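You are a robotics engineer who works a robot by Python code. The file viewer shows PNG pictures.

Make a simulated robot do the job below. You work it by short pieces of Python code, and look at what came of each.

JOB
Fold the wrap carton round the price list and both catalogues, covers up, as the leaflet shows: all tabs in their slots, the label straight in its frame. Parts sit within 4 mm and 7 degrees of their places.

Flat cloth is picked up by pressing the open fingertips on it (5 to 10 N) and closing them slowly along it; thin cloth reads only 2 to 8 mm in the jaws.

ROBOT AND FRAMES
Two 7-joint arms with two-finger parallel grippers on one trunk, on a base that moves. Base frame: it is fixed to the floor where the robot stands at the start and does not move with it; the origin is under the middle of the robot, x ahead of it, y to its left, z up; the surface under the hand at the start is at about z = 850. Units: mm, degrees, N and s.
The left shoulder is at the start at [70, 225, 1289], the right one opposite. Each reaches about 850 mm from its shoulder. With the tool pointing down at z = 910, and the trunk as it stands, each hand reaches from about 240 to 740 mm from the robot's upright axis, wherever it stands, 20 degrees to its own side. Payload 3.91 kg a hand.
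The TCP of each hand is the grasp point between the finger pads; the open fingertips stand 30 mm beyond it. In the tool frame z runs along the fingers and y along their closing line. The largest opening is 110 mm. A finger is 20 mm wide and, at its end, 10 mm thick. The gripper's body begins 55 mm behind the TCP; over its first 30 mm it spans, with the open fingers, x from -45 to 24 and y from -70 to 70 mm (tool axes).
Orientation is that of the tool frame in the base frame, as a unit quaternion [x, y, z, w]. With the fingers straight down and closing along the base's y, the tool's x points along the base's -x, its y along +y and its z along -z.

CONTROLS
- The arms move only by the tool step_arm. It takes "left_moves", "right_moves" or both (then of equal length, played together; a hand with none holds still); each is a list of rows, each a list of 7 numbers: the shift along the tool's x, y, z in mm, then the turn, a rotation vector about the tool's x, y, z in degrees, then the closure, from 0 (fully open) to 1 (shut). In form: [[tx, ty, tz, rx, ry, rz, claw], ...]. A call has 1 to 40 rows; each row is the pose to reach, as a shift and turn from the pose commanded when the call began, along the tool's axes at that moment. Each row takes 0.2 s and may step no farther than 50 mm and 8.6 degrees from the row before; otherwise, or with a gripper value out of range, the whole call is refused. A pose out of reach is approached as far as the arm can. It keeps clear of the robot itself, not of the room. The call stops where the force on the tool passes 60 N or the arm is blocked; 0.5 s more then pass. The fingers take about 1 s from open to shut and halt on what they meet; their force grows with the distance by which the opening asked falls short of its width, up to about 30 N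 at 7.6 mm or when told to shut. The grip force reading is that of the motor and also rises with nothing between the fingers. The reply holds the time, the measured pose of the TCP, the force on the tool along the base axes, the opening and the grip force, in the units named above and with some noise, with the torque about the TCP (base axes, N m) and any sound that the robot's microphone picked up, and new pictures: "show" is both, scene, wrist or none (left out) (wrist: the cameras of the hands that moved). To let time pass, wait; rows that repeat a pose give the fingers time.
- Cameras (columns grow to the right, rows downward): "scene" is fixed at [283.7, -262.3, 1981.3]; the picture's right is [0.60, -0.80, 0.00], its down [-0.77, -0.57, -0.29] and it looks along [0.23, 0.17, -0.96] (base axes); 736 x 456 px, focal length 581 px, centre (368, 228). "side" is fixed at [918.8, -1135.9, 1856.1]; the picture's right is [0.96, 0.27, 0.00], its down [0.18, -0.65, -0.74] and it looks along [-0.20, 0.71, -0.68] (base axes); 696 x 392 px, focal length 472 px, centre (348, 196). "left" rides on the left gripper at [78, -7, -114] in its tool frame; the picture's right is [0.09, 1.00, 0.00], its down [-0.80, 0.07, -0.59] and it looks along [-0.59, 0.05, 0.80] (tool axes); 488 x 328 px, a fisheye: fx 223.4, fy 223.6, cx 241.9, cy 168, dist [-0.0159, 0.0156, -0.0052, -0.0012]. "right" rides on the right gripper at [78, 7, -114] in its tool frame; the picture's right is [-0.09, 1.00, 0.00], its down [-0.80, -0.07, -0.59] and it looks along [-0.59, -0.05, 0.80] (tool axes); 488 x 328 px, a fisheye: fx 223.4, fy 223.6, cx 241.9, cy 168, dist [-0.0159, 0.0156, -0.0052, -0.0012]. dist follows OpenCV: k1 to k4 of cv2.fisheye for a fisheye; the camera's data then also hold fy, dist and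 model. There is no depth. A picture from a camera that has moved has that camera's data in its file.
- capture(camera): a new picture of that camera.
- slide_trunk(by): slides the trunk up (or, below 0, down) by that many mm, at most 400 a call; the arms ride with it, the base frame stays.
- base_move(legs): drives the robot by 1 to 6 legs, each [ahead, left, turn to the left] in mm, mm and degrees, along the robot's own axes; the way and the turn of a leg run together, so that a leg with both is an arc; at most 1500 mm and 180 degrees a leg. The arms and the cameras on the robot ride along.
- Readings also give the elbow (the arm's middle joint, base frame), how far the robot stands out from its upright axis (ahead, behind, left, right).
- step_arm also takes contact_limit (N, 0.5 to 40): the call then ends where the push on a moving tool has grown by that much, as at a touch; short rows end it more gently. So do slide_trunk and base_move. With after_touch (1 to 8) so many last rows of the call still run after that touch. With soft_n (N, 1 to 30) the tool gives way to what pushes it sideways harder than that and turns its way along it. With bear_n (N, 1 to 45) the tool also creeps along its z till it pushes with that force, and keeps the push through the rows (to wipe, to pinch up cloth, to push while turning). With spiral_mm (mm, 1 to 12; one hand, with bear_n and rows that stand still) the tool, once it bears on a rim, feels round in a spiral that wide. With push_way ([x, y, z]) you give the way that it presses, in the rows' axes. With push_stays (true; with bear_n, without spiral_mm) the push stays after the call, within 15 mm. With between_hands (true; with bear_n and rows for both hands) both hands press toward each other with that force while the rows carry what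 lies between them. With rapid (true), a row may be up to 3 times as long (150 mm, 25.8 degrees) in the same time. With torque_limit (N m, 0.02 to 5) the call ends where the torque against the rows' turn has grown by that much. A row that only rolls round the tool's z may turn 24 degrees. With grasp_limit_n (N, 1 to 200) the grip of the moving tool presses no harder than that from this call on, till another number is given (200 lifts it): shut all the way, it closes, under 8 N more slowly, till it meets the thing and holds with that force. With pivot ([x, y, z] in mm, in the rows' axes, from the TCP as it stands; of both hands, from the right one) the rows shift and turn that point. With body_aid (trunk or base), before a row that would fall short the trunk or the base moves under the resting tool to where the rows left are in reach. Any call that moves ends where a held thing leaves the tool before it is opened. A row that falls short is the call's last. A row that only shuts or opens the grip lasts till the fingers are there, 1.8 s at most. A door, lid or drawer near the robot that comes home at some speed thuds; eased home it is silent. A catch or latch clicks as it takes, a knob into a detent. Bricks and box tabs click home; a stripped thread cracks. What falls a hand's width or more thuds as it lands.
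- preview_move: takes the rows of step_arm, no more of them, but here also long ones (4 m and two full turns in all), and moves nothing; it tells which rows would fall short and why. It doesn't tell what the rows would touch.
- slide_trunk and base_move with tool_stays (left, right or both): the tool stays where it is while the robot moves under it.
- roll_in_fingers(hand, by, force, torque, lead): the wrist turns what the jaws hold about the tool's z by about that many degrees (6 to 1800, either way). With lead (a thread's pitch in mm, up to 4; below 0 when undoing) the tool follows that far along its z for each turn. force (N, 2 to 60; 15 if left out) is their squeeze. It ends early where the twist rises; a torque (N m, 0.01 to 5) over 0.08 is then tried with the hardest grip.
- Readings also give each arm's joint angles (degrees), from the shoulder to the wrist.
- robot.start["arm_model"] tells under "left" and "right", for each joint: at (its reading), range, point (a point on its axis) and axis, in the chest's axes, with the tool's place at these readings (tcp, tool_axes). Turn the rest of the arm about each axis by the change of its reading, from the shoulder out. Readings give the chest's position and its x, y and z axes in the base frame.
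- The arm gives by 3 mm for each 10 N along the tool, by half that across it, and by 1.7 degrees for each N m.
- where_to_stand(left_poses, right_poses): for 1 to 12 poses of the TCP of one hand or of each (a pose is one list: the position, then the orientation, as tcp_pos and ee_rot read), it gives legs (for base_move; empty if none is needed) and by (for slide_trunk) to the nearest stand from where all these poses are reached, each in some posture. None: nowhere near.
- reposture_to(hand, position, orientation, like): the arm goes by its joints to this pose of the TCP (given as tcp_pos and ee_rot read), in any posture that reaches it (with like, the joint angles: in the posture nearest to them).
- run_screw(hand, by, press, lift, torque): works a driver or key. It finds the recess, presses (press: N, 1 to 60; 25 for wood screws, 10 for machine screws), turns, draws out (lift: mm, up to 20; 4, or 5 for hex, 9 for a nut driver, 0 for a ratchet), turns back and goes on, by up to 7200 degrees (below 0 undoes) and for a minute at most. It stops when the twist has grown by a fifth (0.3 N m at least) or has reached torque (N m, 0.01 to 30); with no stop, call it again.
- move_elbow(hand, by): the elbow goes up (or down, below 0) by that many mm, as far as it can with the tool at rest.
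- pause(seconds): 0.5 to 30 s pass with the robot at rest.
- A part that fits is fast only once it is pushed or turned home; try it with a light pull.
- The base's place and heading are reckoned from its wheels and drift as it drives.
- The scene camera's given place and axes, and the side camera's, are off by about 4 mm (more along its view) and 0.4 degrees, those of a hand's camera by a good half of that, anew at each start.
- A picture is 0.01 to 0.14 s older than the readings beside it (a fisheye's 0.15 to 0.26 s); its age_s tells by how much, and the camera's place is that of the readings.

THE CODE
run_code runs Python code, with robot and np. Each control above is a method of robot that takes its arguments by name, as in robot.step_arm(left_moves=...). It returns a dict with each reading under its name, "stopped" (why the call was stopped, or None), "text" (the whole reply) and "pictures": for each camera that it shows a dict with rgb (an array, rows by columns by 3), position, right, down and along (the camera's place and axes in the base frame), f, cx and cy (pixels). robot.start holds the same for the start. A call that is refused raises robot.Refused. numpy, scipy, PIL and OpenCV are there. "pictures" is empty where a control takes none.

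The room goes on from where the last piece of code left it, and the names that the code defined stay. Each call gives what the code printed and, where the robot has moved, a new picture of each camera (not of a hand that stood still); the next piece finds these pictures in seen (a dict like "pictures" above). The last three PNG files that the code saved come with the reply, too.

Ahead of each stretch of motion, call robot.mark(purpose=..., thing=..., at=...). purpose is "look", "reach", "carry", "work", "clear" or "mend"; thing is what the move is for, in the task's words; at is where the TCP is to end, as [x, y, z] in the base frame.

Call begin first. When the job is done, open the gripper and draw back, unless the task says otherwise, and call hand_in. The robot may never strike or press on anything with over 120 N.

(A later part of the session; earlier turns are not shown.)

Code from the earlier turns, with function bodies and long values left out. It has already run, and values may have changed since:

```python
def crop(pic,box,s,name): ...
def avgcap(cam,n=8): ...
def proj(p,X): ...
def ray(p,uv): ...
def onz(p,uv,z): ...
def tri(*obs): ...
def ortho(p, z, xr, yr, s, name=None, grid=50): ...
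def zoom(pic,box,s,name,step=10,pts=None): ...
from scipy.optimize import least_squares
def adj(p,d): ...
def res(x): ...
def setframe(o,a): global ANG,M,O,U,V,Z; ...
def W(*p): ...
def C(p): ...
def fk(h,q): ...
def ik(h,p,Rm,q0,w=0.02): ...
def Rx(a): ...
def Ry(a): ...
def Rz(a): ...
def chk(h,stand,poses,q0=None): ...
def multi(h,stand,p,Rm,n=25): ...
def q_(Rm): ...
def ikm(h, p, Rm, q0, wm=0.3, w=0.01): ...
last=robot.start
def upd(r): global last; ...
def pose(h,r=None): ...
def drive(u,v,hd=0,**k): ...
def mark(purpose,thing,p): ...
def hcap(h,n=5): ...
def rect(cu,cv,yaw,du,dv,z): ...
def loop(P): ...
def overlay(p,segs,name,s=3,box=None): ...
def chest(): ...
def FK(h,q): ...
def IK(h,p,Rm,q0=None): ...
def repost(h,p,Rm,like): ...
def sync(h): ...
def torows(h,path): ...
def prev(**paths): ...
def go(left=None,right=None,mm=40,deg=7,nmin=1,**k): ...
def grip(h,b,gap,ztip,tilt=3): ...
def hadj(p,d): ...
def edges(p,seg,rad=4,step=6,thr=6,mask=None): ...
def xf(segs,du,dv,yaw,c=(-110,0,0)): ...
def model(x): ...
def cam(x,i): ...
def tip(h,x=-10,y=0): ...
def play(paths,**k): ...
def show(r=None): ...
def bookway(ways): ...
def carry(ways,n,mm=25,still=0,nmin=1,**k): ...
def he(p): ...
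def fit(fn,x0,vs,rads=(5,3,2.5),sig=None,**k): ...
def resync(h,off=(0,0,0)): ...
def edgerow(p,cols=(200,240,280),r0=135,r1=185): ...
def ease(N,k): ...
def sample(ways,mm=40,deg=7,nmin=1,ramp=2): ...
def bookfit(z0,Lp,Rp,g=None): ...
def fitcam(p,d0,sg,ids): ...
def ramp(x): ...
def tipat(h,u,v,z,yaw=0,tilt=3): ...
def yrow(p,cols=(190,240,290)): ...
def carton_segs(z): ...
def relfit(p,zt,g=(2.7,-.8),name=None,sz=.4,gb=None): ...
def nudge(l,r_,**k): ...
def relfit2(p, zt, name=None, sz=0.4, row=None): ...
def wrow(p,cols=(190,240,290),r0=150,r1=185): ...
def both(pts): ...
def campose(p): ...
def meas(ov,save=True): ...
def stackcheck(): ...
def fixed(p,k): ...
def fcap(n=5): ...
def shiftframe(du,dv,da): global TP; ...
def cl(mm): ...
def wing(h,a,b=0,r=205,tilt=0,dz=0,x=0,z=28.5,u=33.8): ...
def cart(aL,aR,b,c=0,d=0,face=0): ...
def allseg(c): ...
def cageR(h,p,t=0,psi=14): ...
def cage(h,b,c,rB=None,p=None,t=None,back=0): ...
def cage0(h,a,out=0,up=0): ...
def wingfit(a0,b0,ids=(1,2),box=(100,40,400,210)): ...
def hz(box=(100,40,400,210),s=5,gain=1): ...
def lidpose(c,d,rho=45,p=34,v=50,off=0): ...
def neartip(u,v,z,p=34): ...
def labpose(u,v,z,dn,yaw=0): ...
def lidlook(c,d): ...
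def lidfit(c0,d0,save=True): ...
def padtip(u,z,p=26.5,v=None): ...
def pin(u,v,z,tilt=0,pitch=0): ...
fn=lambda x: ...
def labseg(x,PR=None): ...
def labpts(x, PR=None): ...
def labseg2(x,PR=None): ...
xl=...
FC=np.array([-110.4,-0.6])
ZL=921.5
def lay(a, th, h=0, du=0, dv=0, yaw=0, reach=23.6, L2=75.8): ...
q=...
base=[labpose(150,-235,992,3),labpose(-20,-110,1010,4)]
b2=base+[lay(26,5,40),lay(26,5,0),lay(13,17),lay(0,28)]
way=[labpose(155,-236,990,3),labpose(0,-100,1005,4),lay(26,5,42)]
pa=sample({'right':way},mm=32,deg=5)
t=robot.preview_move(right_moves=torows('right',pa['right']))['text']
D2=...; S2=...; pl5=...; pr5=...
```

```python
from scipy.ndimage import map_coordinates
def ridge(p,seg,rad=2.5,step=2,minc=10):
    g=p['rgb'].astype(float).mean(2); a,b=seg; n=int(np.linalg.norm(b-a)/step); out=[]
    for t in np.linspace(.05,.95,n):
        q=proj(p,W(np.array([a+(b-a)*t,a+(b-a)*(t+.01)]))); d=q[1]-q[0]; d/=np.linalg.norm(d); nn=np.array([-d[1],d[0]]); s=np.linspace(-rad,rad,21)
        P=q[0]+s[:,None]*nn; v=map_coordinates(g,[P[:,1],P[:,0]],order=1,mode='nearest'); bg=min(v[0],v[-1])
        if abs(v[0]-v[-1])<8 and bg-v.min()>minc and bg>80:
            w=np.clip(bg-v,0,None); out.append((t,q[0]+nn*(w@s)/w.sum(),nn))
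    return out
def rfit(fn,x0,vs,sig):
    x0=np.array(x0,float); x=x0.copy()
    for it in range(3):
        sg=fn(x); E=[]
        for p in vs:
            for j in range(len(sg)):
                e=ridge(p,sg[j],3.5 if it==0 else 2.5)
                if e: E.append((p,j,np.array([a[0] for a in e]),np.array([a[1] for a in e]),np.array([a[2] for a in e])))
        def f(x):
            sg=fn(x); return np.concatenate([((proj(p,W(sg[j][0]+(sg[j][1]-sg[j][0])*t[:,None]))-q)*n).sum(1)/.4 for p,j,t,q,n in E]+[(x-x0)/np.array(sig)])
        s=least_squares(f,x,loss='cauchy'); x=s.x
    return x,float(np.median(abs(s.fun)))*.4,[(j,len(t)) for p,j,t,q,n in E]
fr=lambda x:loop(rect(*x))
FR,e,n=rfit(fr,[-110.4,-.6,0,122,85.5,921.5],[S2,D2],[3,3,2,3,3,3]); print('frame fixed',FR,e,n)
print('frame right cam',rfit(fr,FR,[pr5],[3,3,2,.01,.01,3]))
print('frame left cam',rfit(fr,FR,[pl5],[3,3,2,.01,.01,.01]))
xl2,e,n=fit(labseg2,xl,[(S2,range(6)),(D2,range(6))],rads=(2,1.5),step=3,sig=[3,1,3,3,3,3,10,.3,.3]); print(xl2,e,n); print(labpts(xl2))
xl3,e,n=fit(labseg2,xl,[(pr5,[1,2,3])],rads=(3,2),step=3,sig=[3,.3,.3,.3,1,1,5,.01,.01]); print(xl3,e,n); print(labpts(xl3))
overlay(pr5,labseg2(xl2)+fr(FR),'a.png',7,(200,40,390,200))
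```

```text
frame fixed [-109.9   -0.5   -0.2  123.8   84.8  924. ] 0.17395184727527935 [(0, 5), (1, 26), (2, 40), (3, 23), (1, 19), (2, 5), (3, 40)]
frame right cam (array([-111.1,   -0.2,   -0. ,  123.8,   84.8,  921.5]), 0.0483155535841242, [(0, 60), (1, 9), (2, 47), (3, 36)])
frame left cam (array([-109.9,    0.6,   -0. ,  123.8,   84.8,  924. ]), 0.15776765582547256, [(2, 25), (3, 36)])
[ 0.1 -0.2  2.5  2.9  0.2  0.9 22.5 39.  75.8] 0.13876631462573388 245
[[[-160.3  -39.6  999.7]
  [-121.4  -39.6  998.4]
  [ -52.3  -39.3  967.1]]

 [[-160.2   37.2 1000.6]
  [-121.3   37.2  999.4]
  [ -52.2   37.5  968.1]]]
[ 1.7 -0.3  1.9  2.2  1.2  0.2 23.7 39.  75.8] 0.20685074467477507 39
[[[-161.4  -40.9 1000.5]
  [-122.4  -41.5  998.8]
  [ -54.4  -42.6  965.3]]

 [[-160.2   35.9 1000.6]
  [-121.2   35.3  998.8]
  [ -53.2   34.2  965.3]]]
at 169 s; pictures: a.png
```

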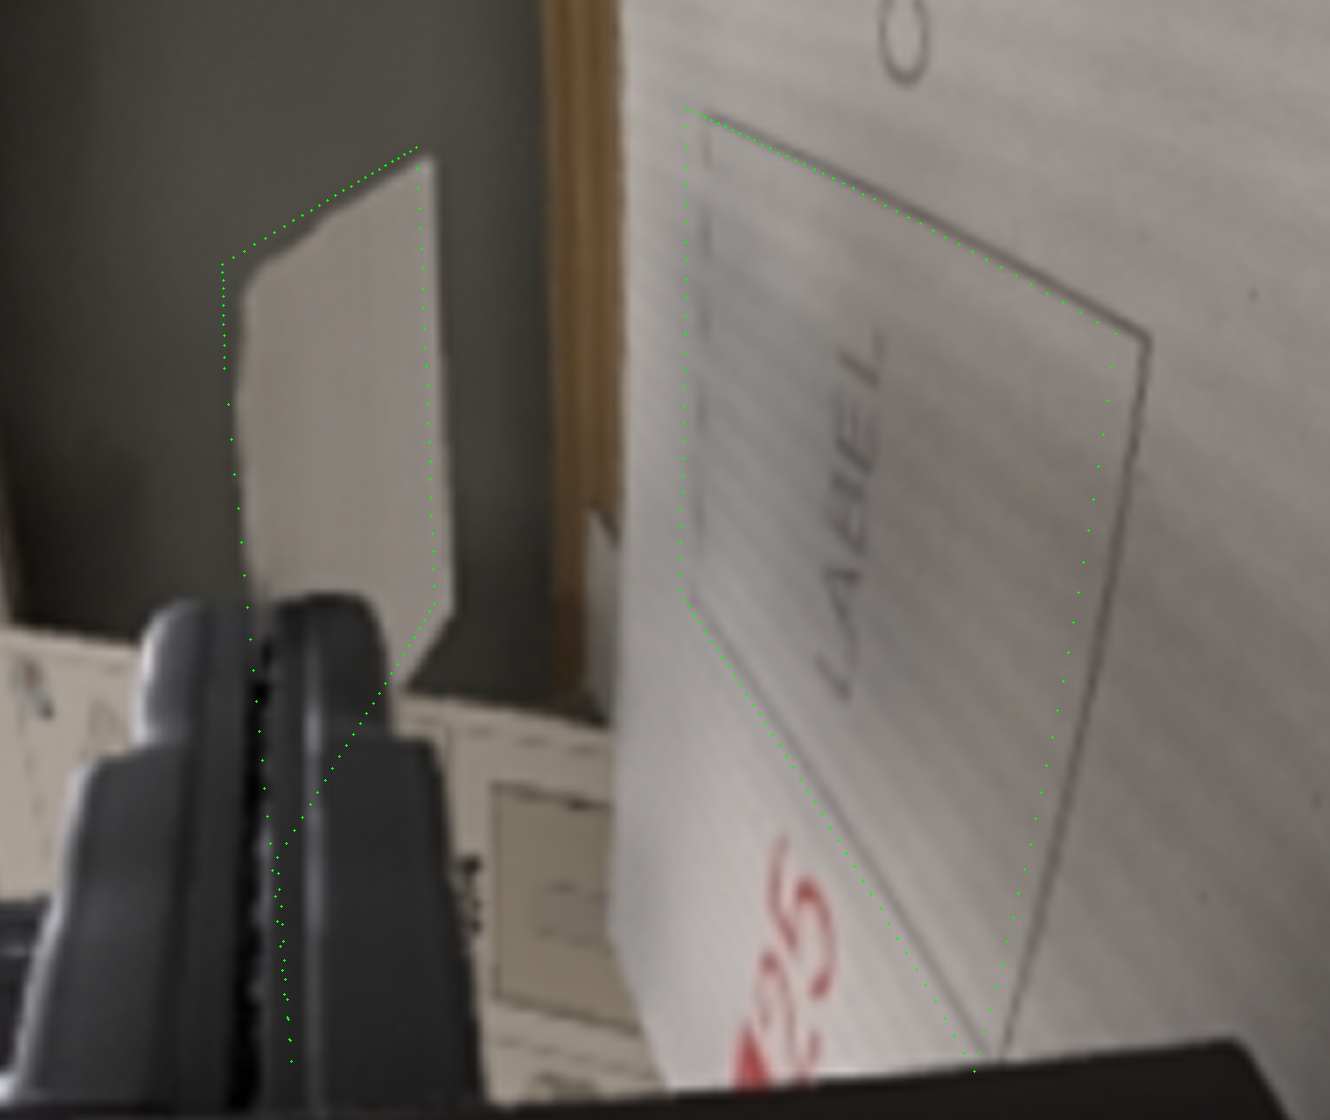

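```python
mark('carry','label',lay(0,28)[0])
go(right=[lay(26,5,2,0,.4)],mm=12,deg=3); show()
def labmeas(x0):
    global S2,D2,pr5,pl5
    S2,D2=fcap(); pr5=he(hcap('right')); pl5=he(hcap('left'))
    x,e,n=fit(labseg2,x0,[(S2,range(6)),(D2,range(6))],rads=(1.5,1.2),step=3,sig=[2,1,2,3,2,2,10,.3,.3]); print(x,e,n); print(labpts(x))
    overlay(S2,labseg2(x),'a.png',10,(430,215,530,320)); overlay(pr5,labseg2(x),'b.png',7,(200,40,390,200)); overlay(pl5,labseg2(x),'c.png',7,(110,100,300,210))
    return x
xl4=labmeas(xl2)
```

```text
t 170.0 stopped None
left p [ -62.3  101.2 1029.8] err [-0.3  1.2 -0.2] [-0.3 -0.2 -0.4] F [ 0.3 -0.2 -0.8] T [-0.02  0.02 -0.01] gap 0.1 23.0 q [ 119.   20. -128.  101.  -58.   22.   77.]
right p [-175.1   -0.3  960.9] err [-0.6 -1.2 -0.5] [-0.1 -0.3  0.2] F [0.3 0.4 0. ] T [0.02 0.02 0.02] gap 0.4 3.4 q [-13.  13. -70. 108.  70.   2. -94.]
  | chest position: [196.7, -428.8, 1290.9]
[ 0.1 -1.   2.2  1.3  0.2  0.8 21.1 38.9 75.7] 0.07122997303568288 203
[[[-160.2  -38.7  959.8]
  [-121.4  -38.7  957.4]
  [ -52.5  -38.3  926. ]]

 [[-160.2   38.1  960.7]
  [-121.4   38.1  958.4]
  [ -52.5   38.5  926.9]]]
at 170 s; pictures: scene, right, side, a.png, b.png, c.png
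```

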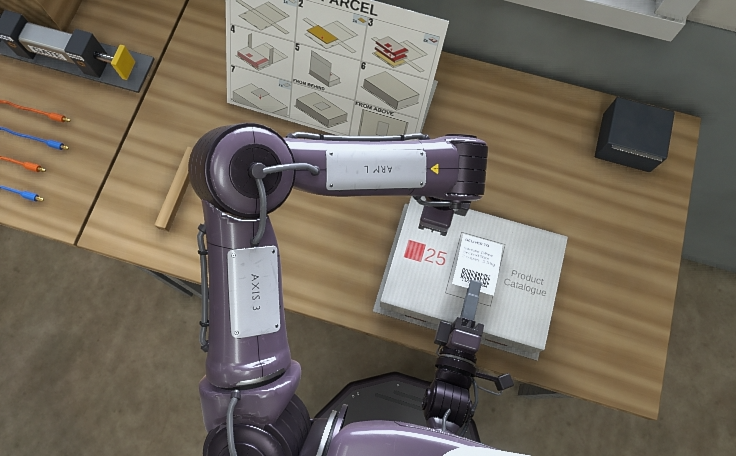

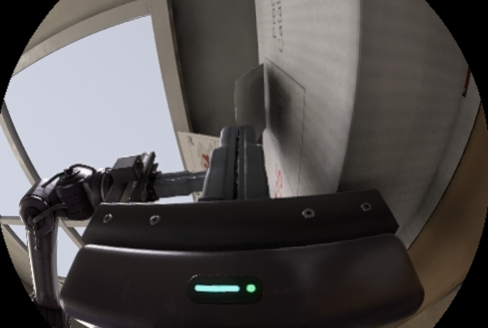

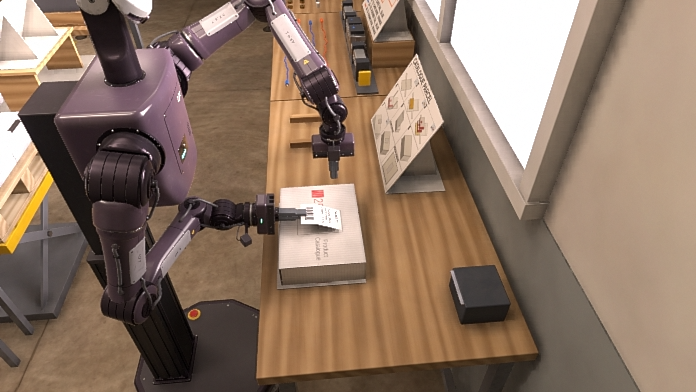

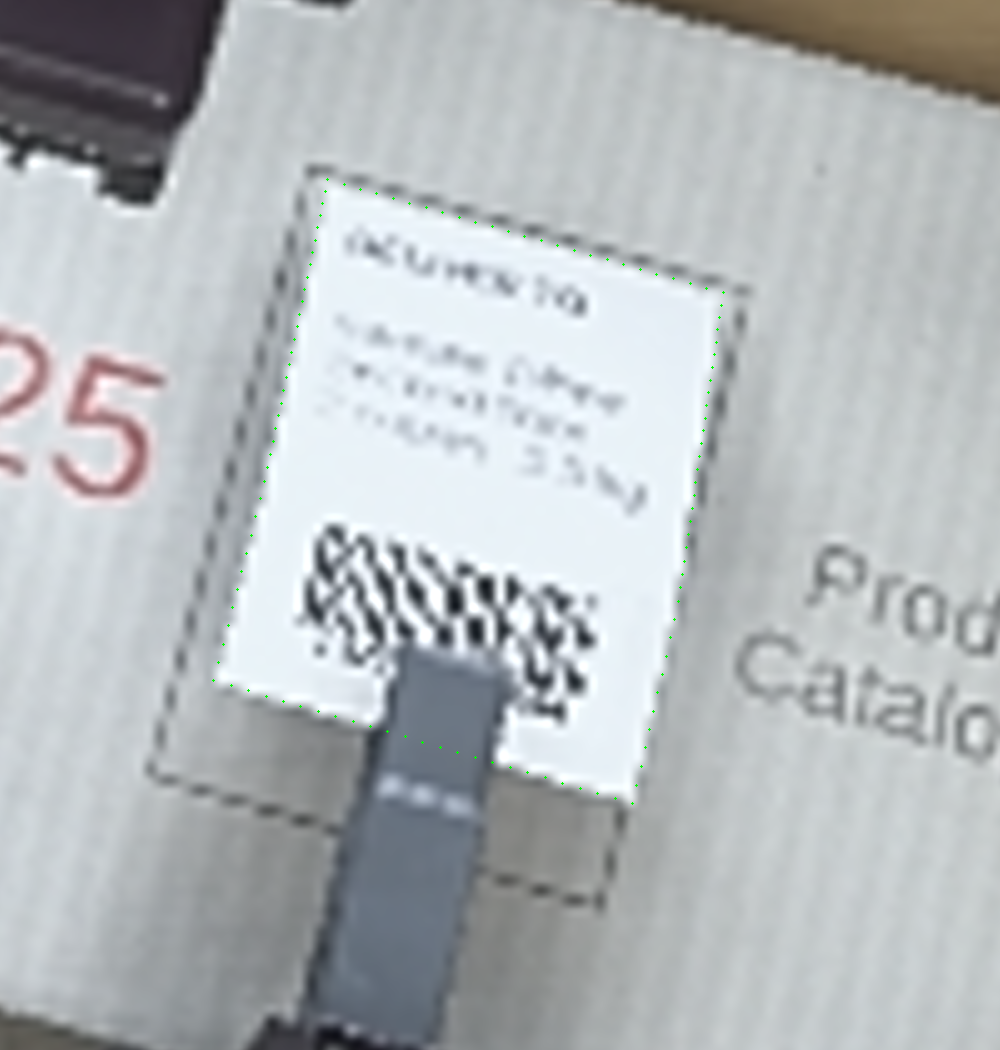

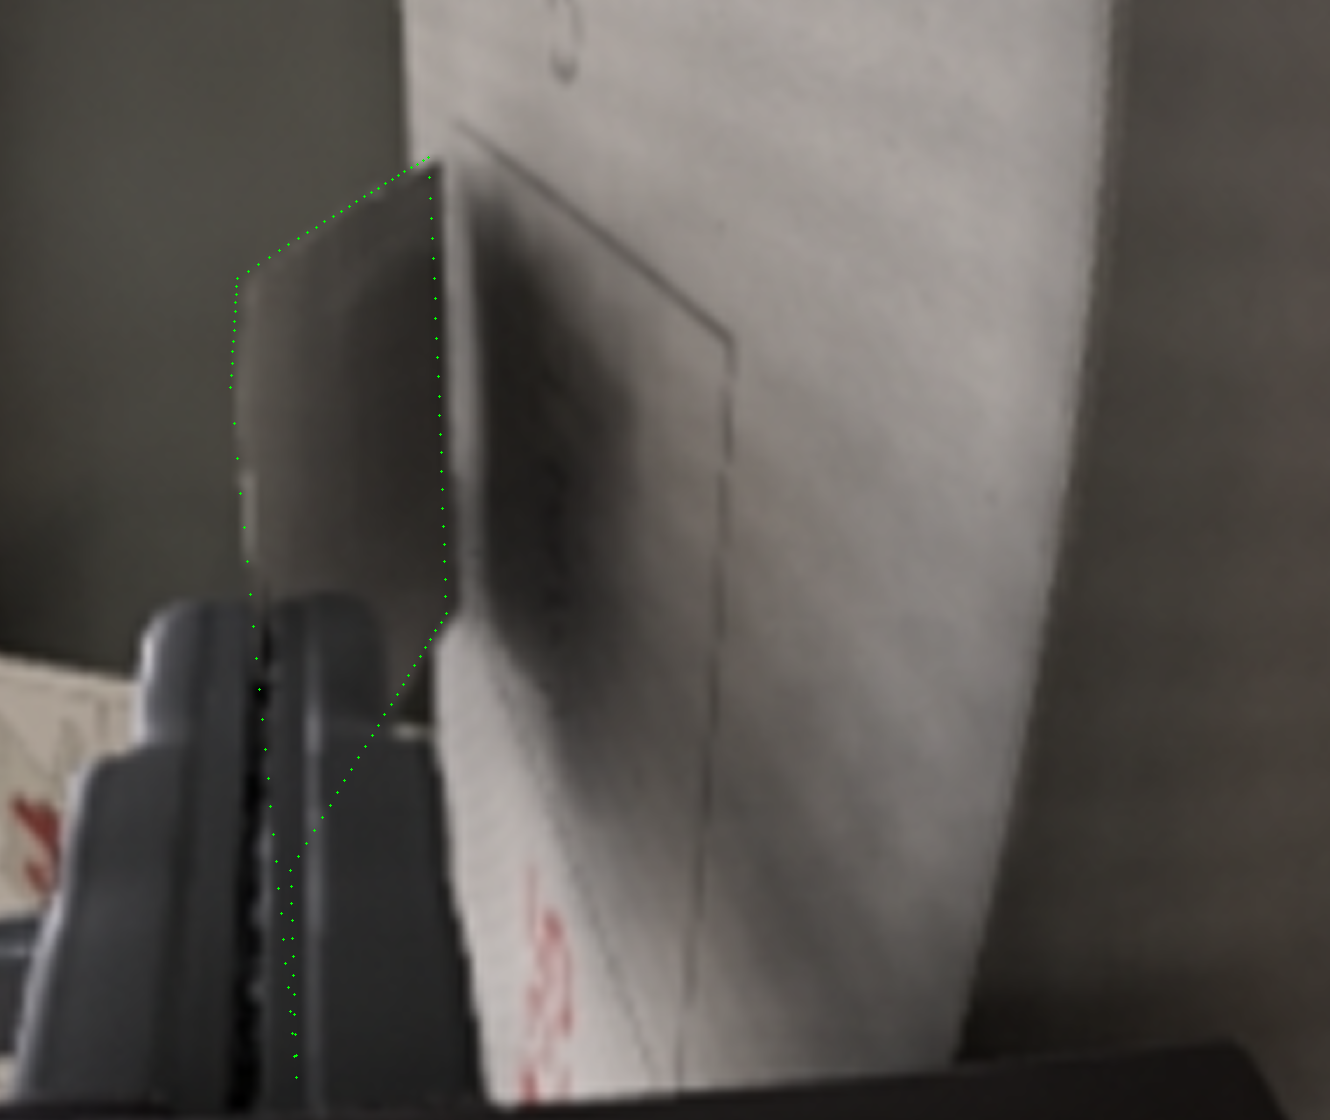

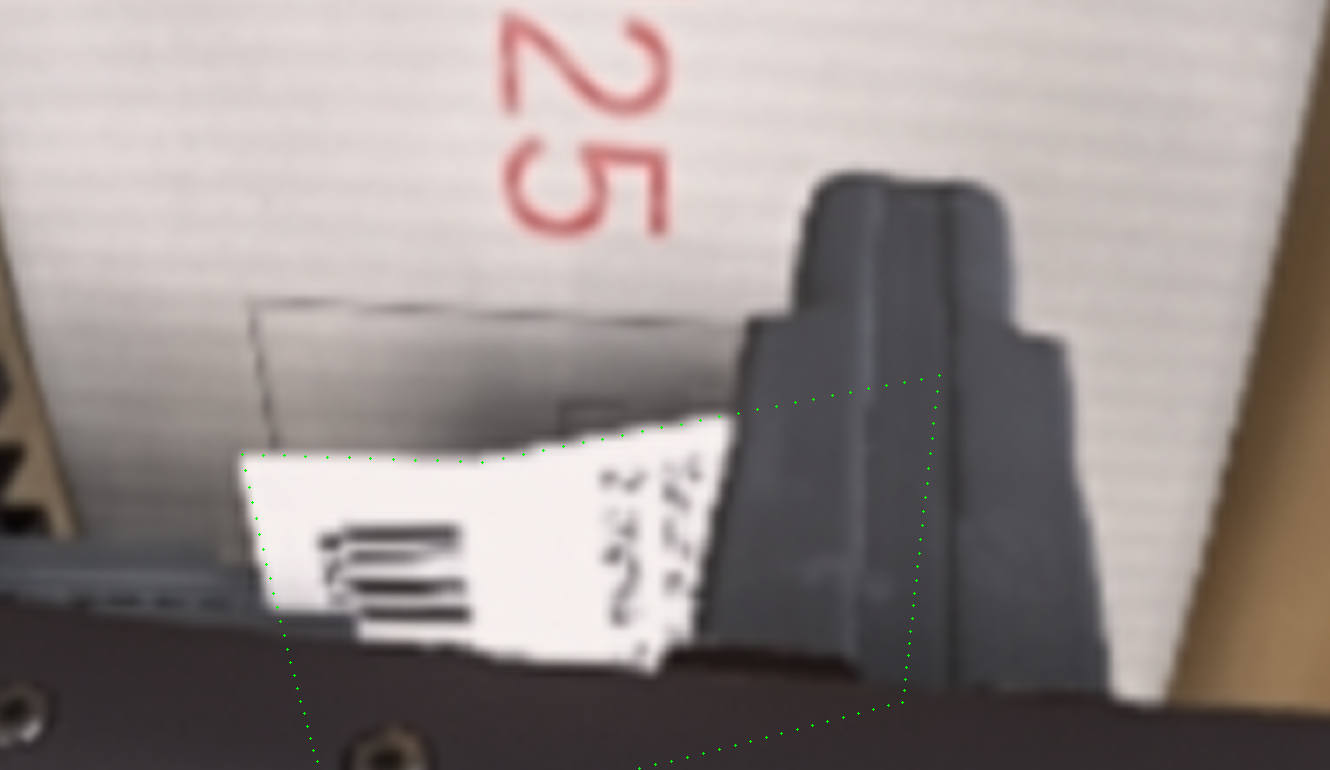

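```python
mark('carry','label',lay(1,28)[0])
go(right=[lay(25,5.5,0,0,.2),lay(19,11,0,.3,.1),lay(13,17,0,.6,.1),lay(6,23.5,0,.8,.1),lay(1,28,0,.8,.1)],mm=6,deg=3.5,contact_limit=6); show()
P,Rm=pose('right'); print('tip',P+Rm@[0,0,30])
x0=xl4.copy(); x0[6]=-26; xl5=labmeas(x0)
```

```text
t 172.3 stopped None
left p [ -62.8  101.  1029.9] err [-0.8  1.  -0.1] [-0.3 -0.2 -0.4] F [-0.8 -0.5  0.7] T [-0.03 -0.02  0.01] gap 0.1 23.5 q [ 119.   20. -128.  101.  -58.   22.   77.]
right p [-176.9   -0.4  947.1] err [-1.6 -1.  -0.9] [-0.   0.1  0.3] F [-1.1 -1.1  3.8] T [ 0.03 -0.16  0.04] gap 0.9 4.6 q [ -17.    7.  -64.  117.   70.  -22. -108.]
  | chest position: [196.8, -429.5, 1291.7]
tip [-150.4   -0.3  933. ]
[  0.1  -1.2   2.    4.2  -0.1   0.9 -23.   39.1  75.9] 0.07115222779476611 166
[[[-163.9  -38.8  939.5]
  [-128.2  -38.6  923.7]
  [ -52.3  -38.5  922.4]]

 [[-163.9   38.   940.6]
  [-128.2   38.2  924.8]
  [ -52.4   38.3  923.5]]]
at 172 s; pictures: scene, right, side, a.png, b.png, c.png
```

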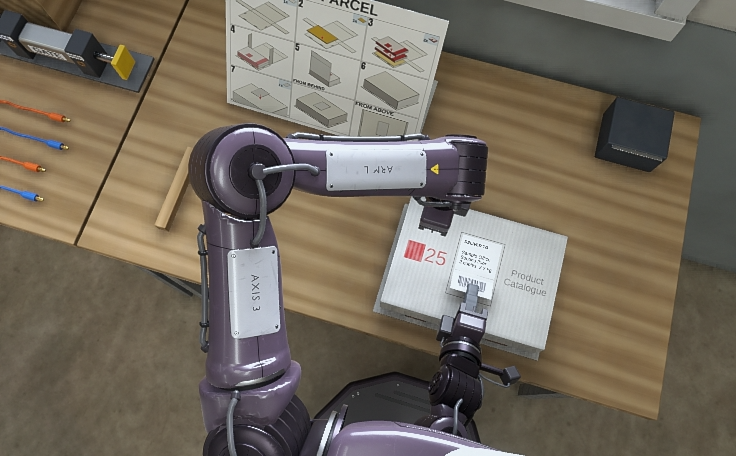

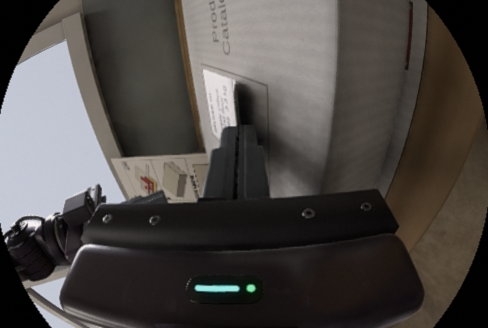

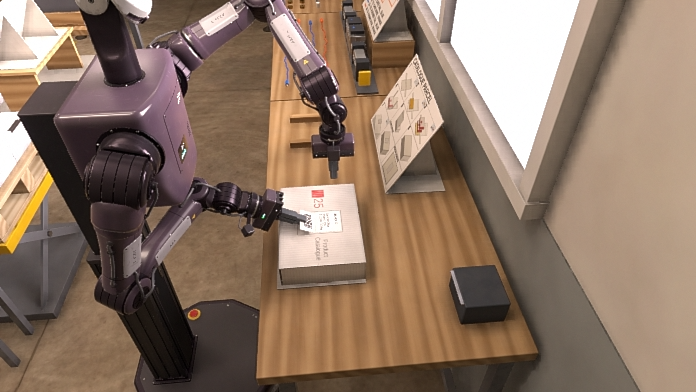

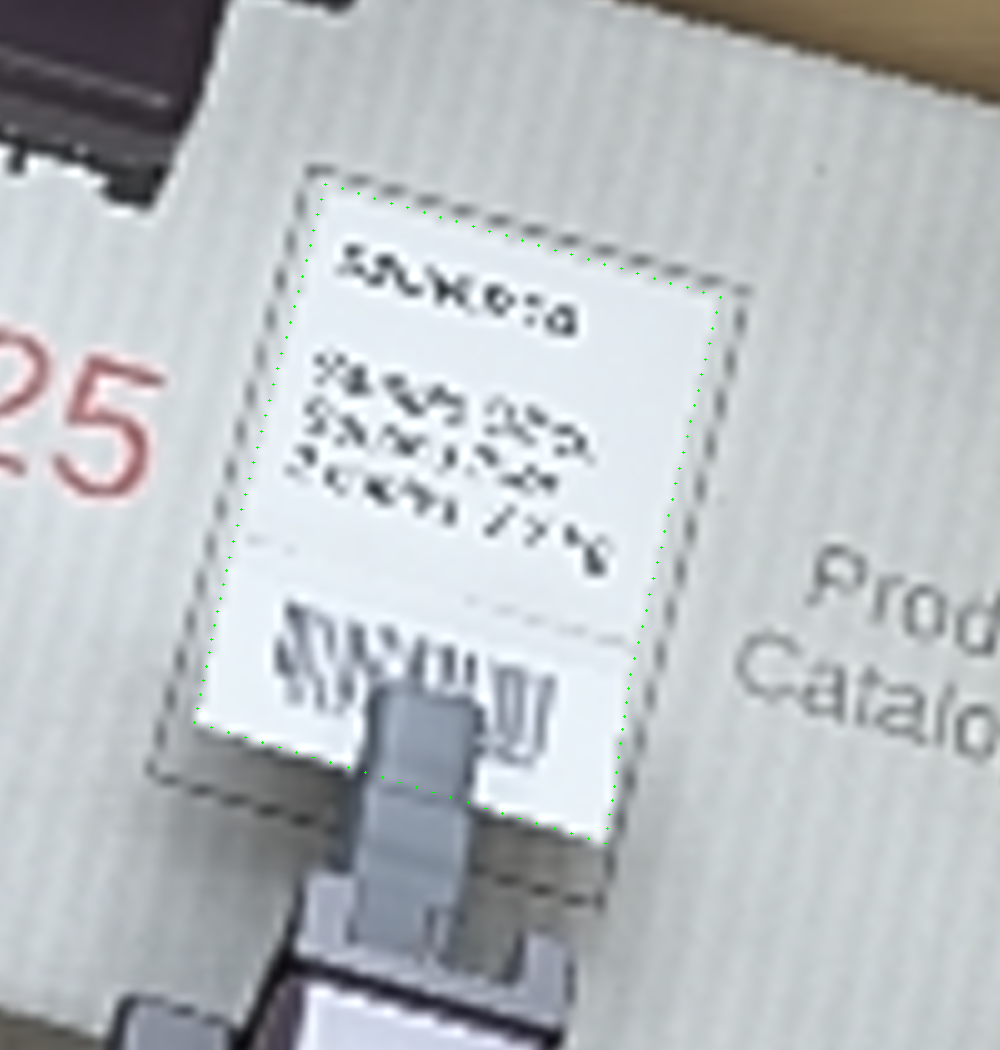

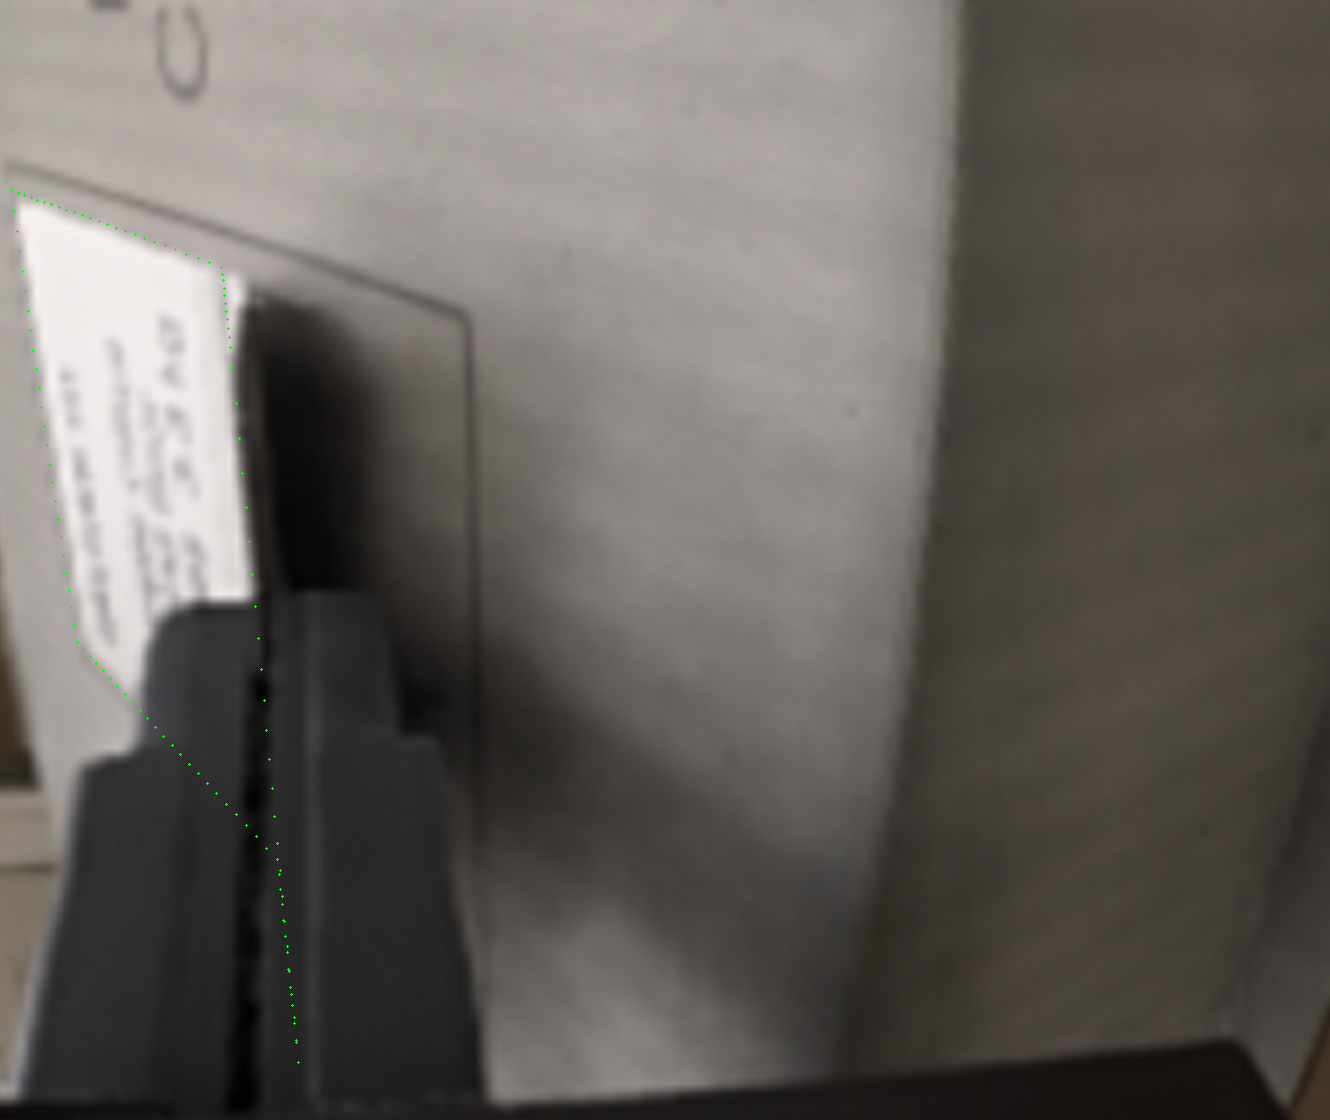

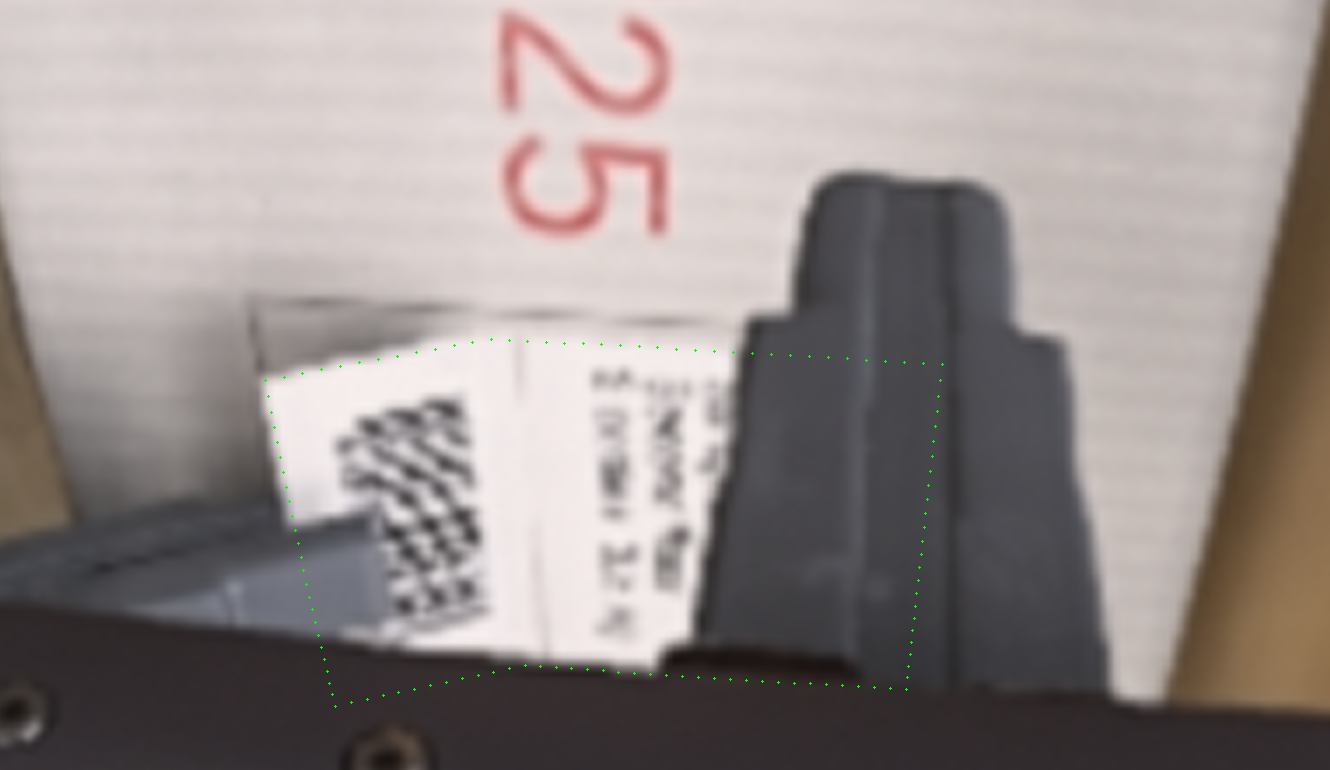

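```python
mark('work','label',pin(-87,0,921.5)[0])
go(left=[pin(-80,22,962),pin(-87,0,931)],mm=28,deg=5)
go(left=[pin(-87,0,916)],mm=3,contact_limit=12); show()
P,Rm=pose('left'); print('tip',P+Rm@[0,0,30])
hz(box=(130,40,370,200),s=5)
```

```text
t 176.4 stopped stopped in row 7 (left hand): the force on the tool changed by as much as was asked; the commanded pose now lies on the row's line, as far along as the tool got
left p [-87.6  -2.9 953.9] err [-0.6 -2.9 -0.5] [-0.1 -0.2 -0.4] F [0.4 0.1 3.2] T [0.03 0.02 0.01] gap 0.1 23.7 q [ 106.    3. -125.   91.  -56.   15.   87.]
right p [-176.9   -0.4  946.9] err [-1.6 -1.  -1.1] [-0.   0.1  0.3] F [-0.   0.4  2.1] T [ 0.01 -0.13  0.  ] gap 1.0 4.8 q [ -17.    7.  -64.  117.   70.  -22. -108.]
  | chest position: [197.1, -429.4, 1291.7]
tip [-87.5  -2.9 923.9]
at 176 s; pictures: scene, left, side, a.png, b.png
```

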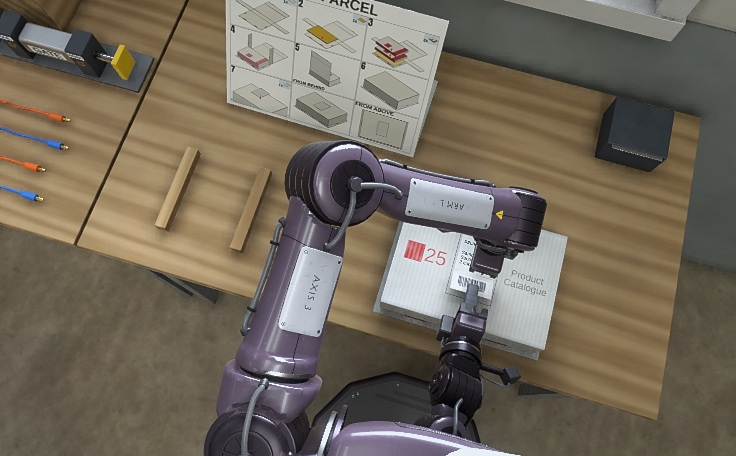

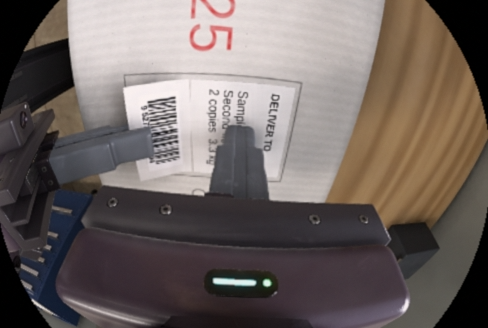

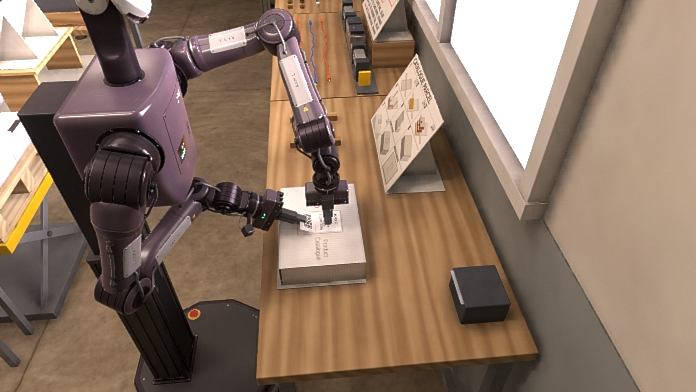

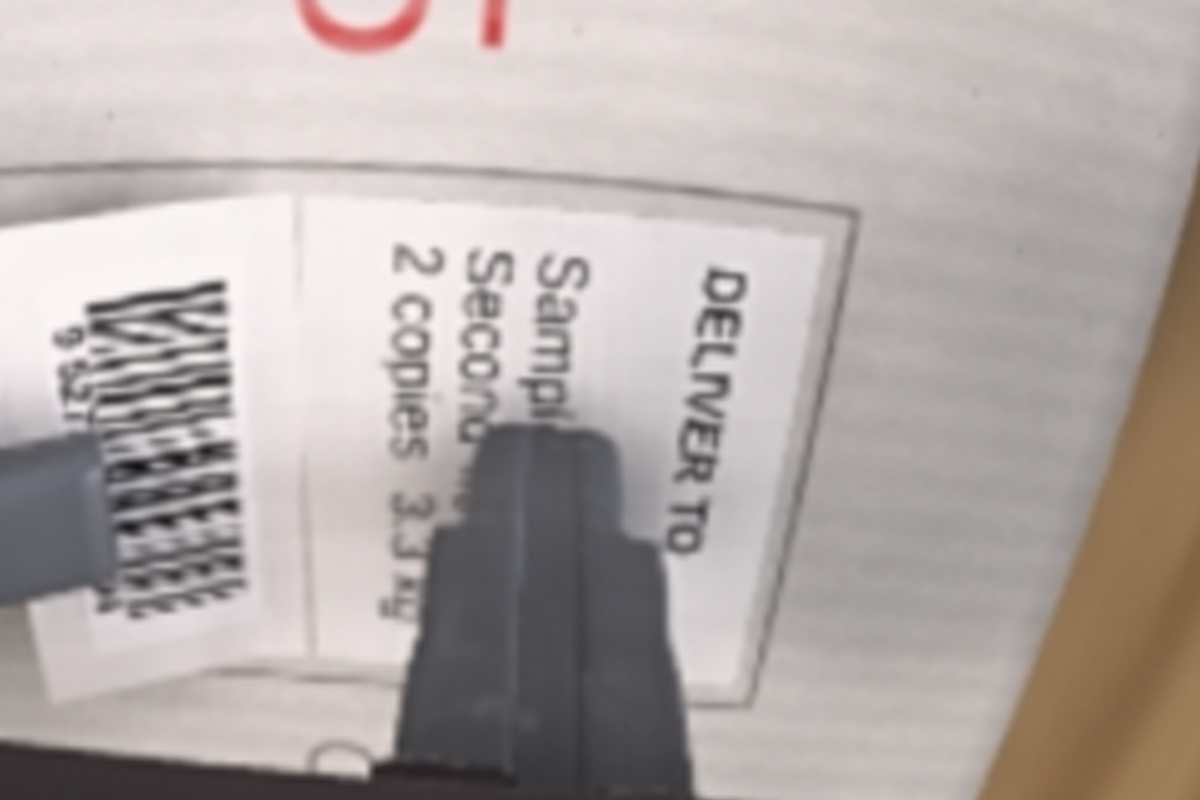

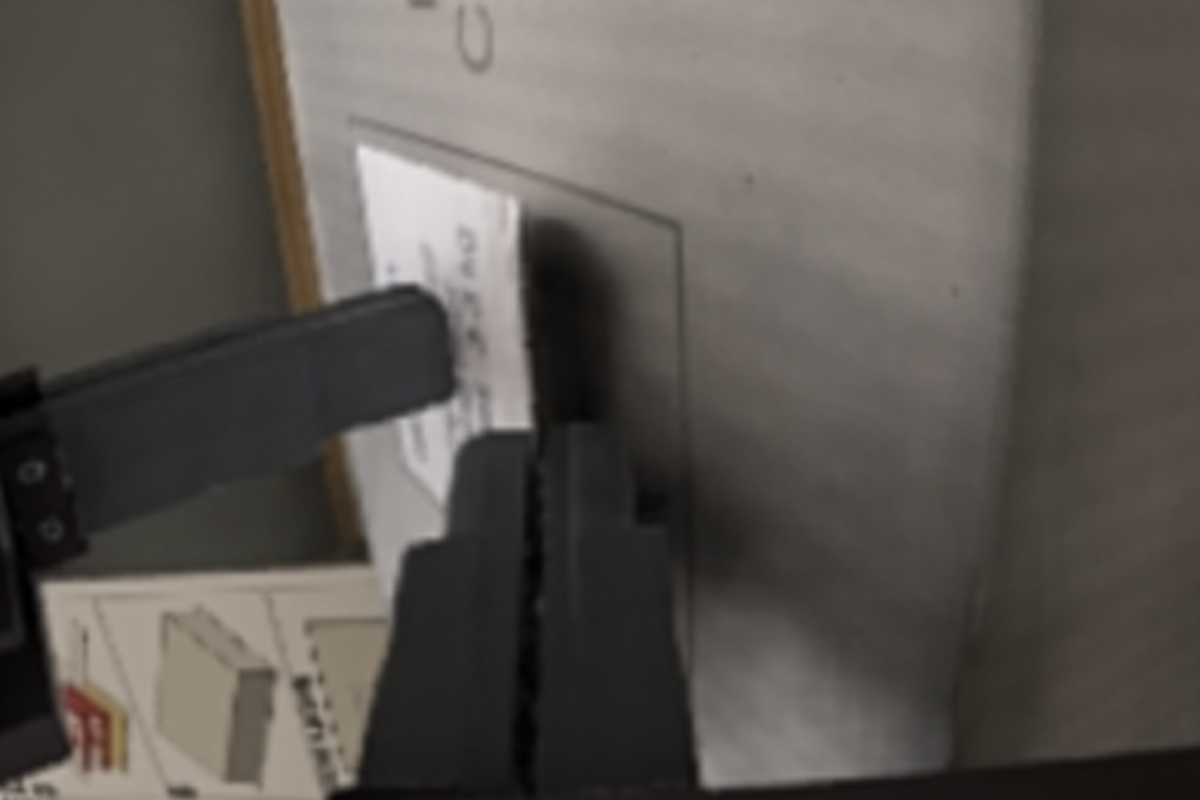

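```python
lp=pin(-87,0,919.5)
rw=[labpose(-149.5,.6,936,28)+(cl(8),),labpose(-152,.6,941,28)+(cl(14),),labpose(-173,0,942,25)+(cl(14),)]
rw2=[labpose(-175,-40,950,23),labpose(-125,-170,980,25),labpose(-30,-290,1020,35)]
pa=sample({'right':rw+rw2},mm=25,deg=5); t=robot.preview_move(right_moves=torows('right',pa['right']))['text']; print(t)
mark('work','label',lp[0]); go(left=[lp],mm=3,nmin=2); show()
mark('clear','label',rw[-1][0])
go(right=rw,mm=4,deg=2); show()
hz(box=(90,40,330,200),s=5)
```

```text
every row is in reach
t 177.5 stopped None
left p [-87.7  -2.9 953.8] err [-0.7 -2.9  4.3] [-0.2 -0.4 -0.4] F [-1.3 -0.3 13.1] T [ 0.11  0.03 -0.01] gap 0.1 23.6 q [ 106.    3. -125.   91.  -56.   15.   87.]
right p [-176.9   -0.4  946.9] err [-1.6 -1.  -1.1] [ 0.2 -0.   0.4] F [ 1.5 -0.5  2.7] T [ 0.05 -0.12  0.06] gap 0.8 4.5 q [ -17.    7.  -64.  117.   70.  -22. -108.]
  | chest position: [197.6, -430.7, 1292.8]
t 180.5 stopped None
left p [-87.6  -3.  953.8] err [-0.6 -3.   4.3] [-0.1 -0.3 -0.5] F [-1.   0.4 13.9] T [0.13 0.07 0.02] gap 0.1 23.6 q [ 106.    3. -125.   91.  -56.   15.   87.]
right p [-202.5   -1.6  952.1] err [-2.3 -1.6 -2.6] [0.4 0.4 0.4] F [0.5 0.9 0.6] T [-0.01 -0.02 -0.01] gap 14.4 0.1 q [ -23.    8.  -65.  119.   68.  -14. -108.]
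  | chest position: [197.3, -431.0, 1292.7]
at 181 s; pictures: scene, right, side, a.png, b.png
```

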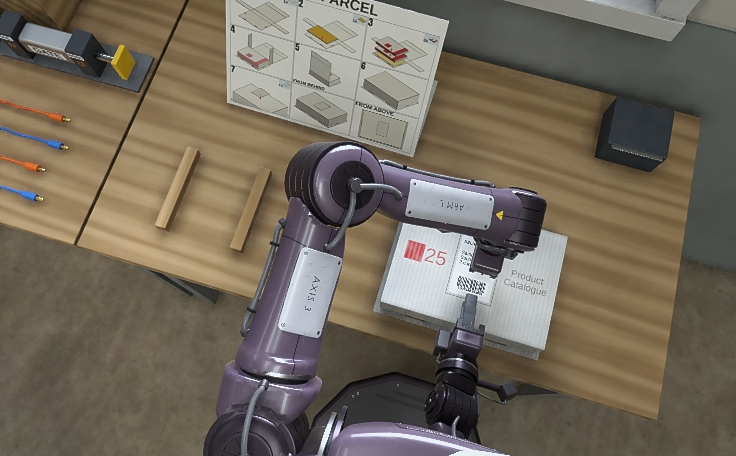

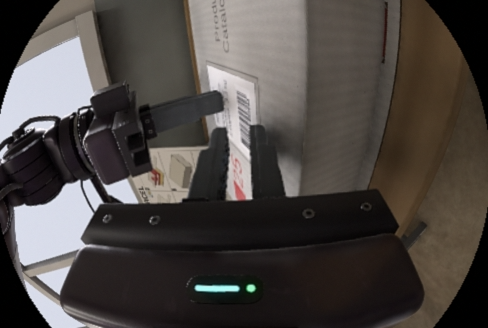

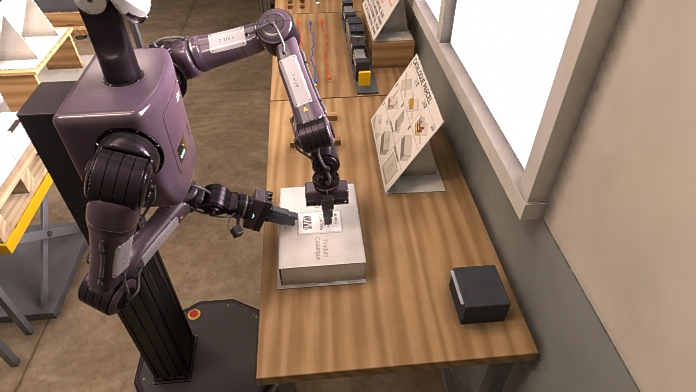

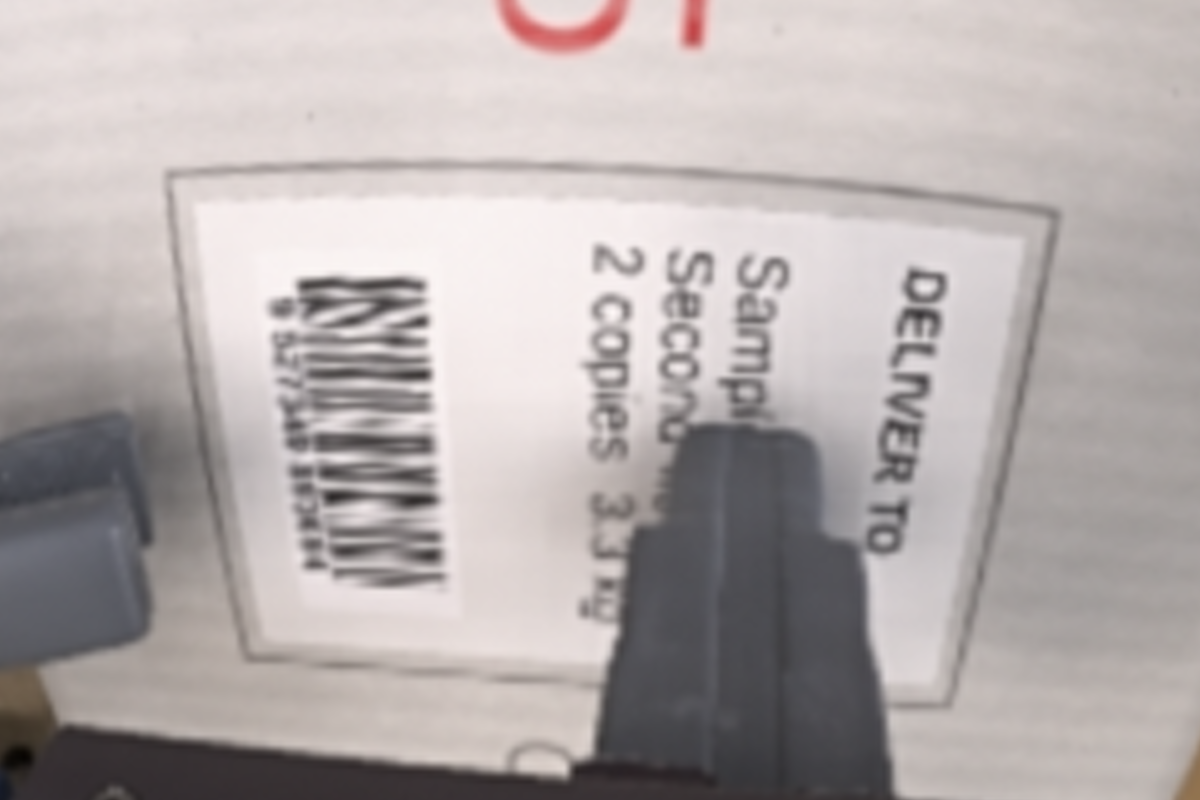

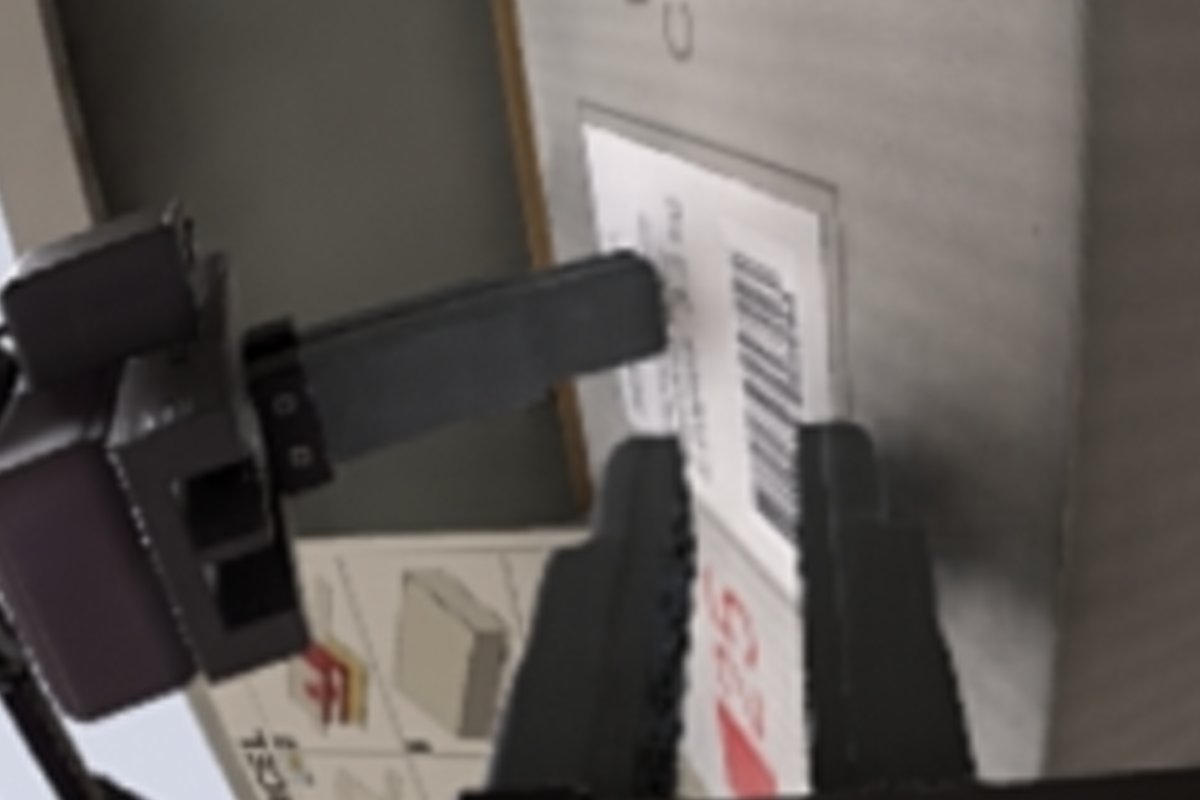

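```python
def labinframe(p,ids=range(4)):
    f,e,n=rfit(fr,[-110,-.5,0,123.8,84.8,923],[p],[3,3,2,.01,.01,3])
    l,e2,n2=fit(fr,[f[0],f[1],f[2],114.8,76.8,f[5]+.2],[(p,ids)],rads=(2.5,2),step=3,sig=[3,3,2,1,1,.01])
    print('frame',f,round(e,2),'label',l,round(e2,2),n2,'offset',(l-f)[:3].round(2).tolist()); return f,l
f0,l0=labinframe(he(hcap('left')))
rw2=[labpose(-175,-40,952,23),labpose(-125,-170,985,25)+(cl(40),),labpose(-30,-290,1030,35)+(0.,)]
mark('clear','label',rw2[-1][0]); go(right=rw2,mm=35,deg=5)
mark('work','label',pin(-153,0,919.5)[0]); go(left=[pin(-92,0,919.5)],mm=2,nmin=3); show()
p=he(hcap('left')); f1,l1=labinframe(p); overlay(p,fr(f1)+fr(l1),'a.png',5,(90,40,330,200))
```

```text
frame [-109.5   -0.5   -0.1  123.8   84.8  921.9] 0.07 label [-109.2    0.2    0.2  116.1   77.4  922.1] 0.11 101 offset [0.27, 0.64, 0.24]
t 184.6 stopped None
left p [-88.   -3.  953.8] err [ 4.  -3.   4.3] [-0.1 -0.9 -0.4] F [ 7.9  2.9 13.4] T [ 0.15 -0.23 -0.05] gap 0.1 23.4 q [ 106.    4. -125.   92.  -56.   14.   88.]
right p [ -50.8 -292.  1044.6] err [ 3.8 -2.  -2.6] [ 0.4 -0.   0.3] F [-0.5  0.1  0.5] T [ 0.01 -0.01  0.  ] gap 109.9 0.1 q [-22.  78.   3. 132. -21. -43.   3.]
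  | chest position: [198.9, -429.9, 1290.9]
frame [-110.1    0.5   -0.1  123.8   84.8  922.7] 0.05 label [-108.9    0.5    0.1  114.4   76.3  922.9] 0.12 101 offset [1.16, -0.01, 0.13]
at 185 s; pictures: scene, right, side, a.png
```

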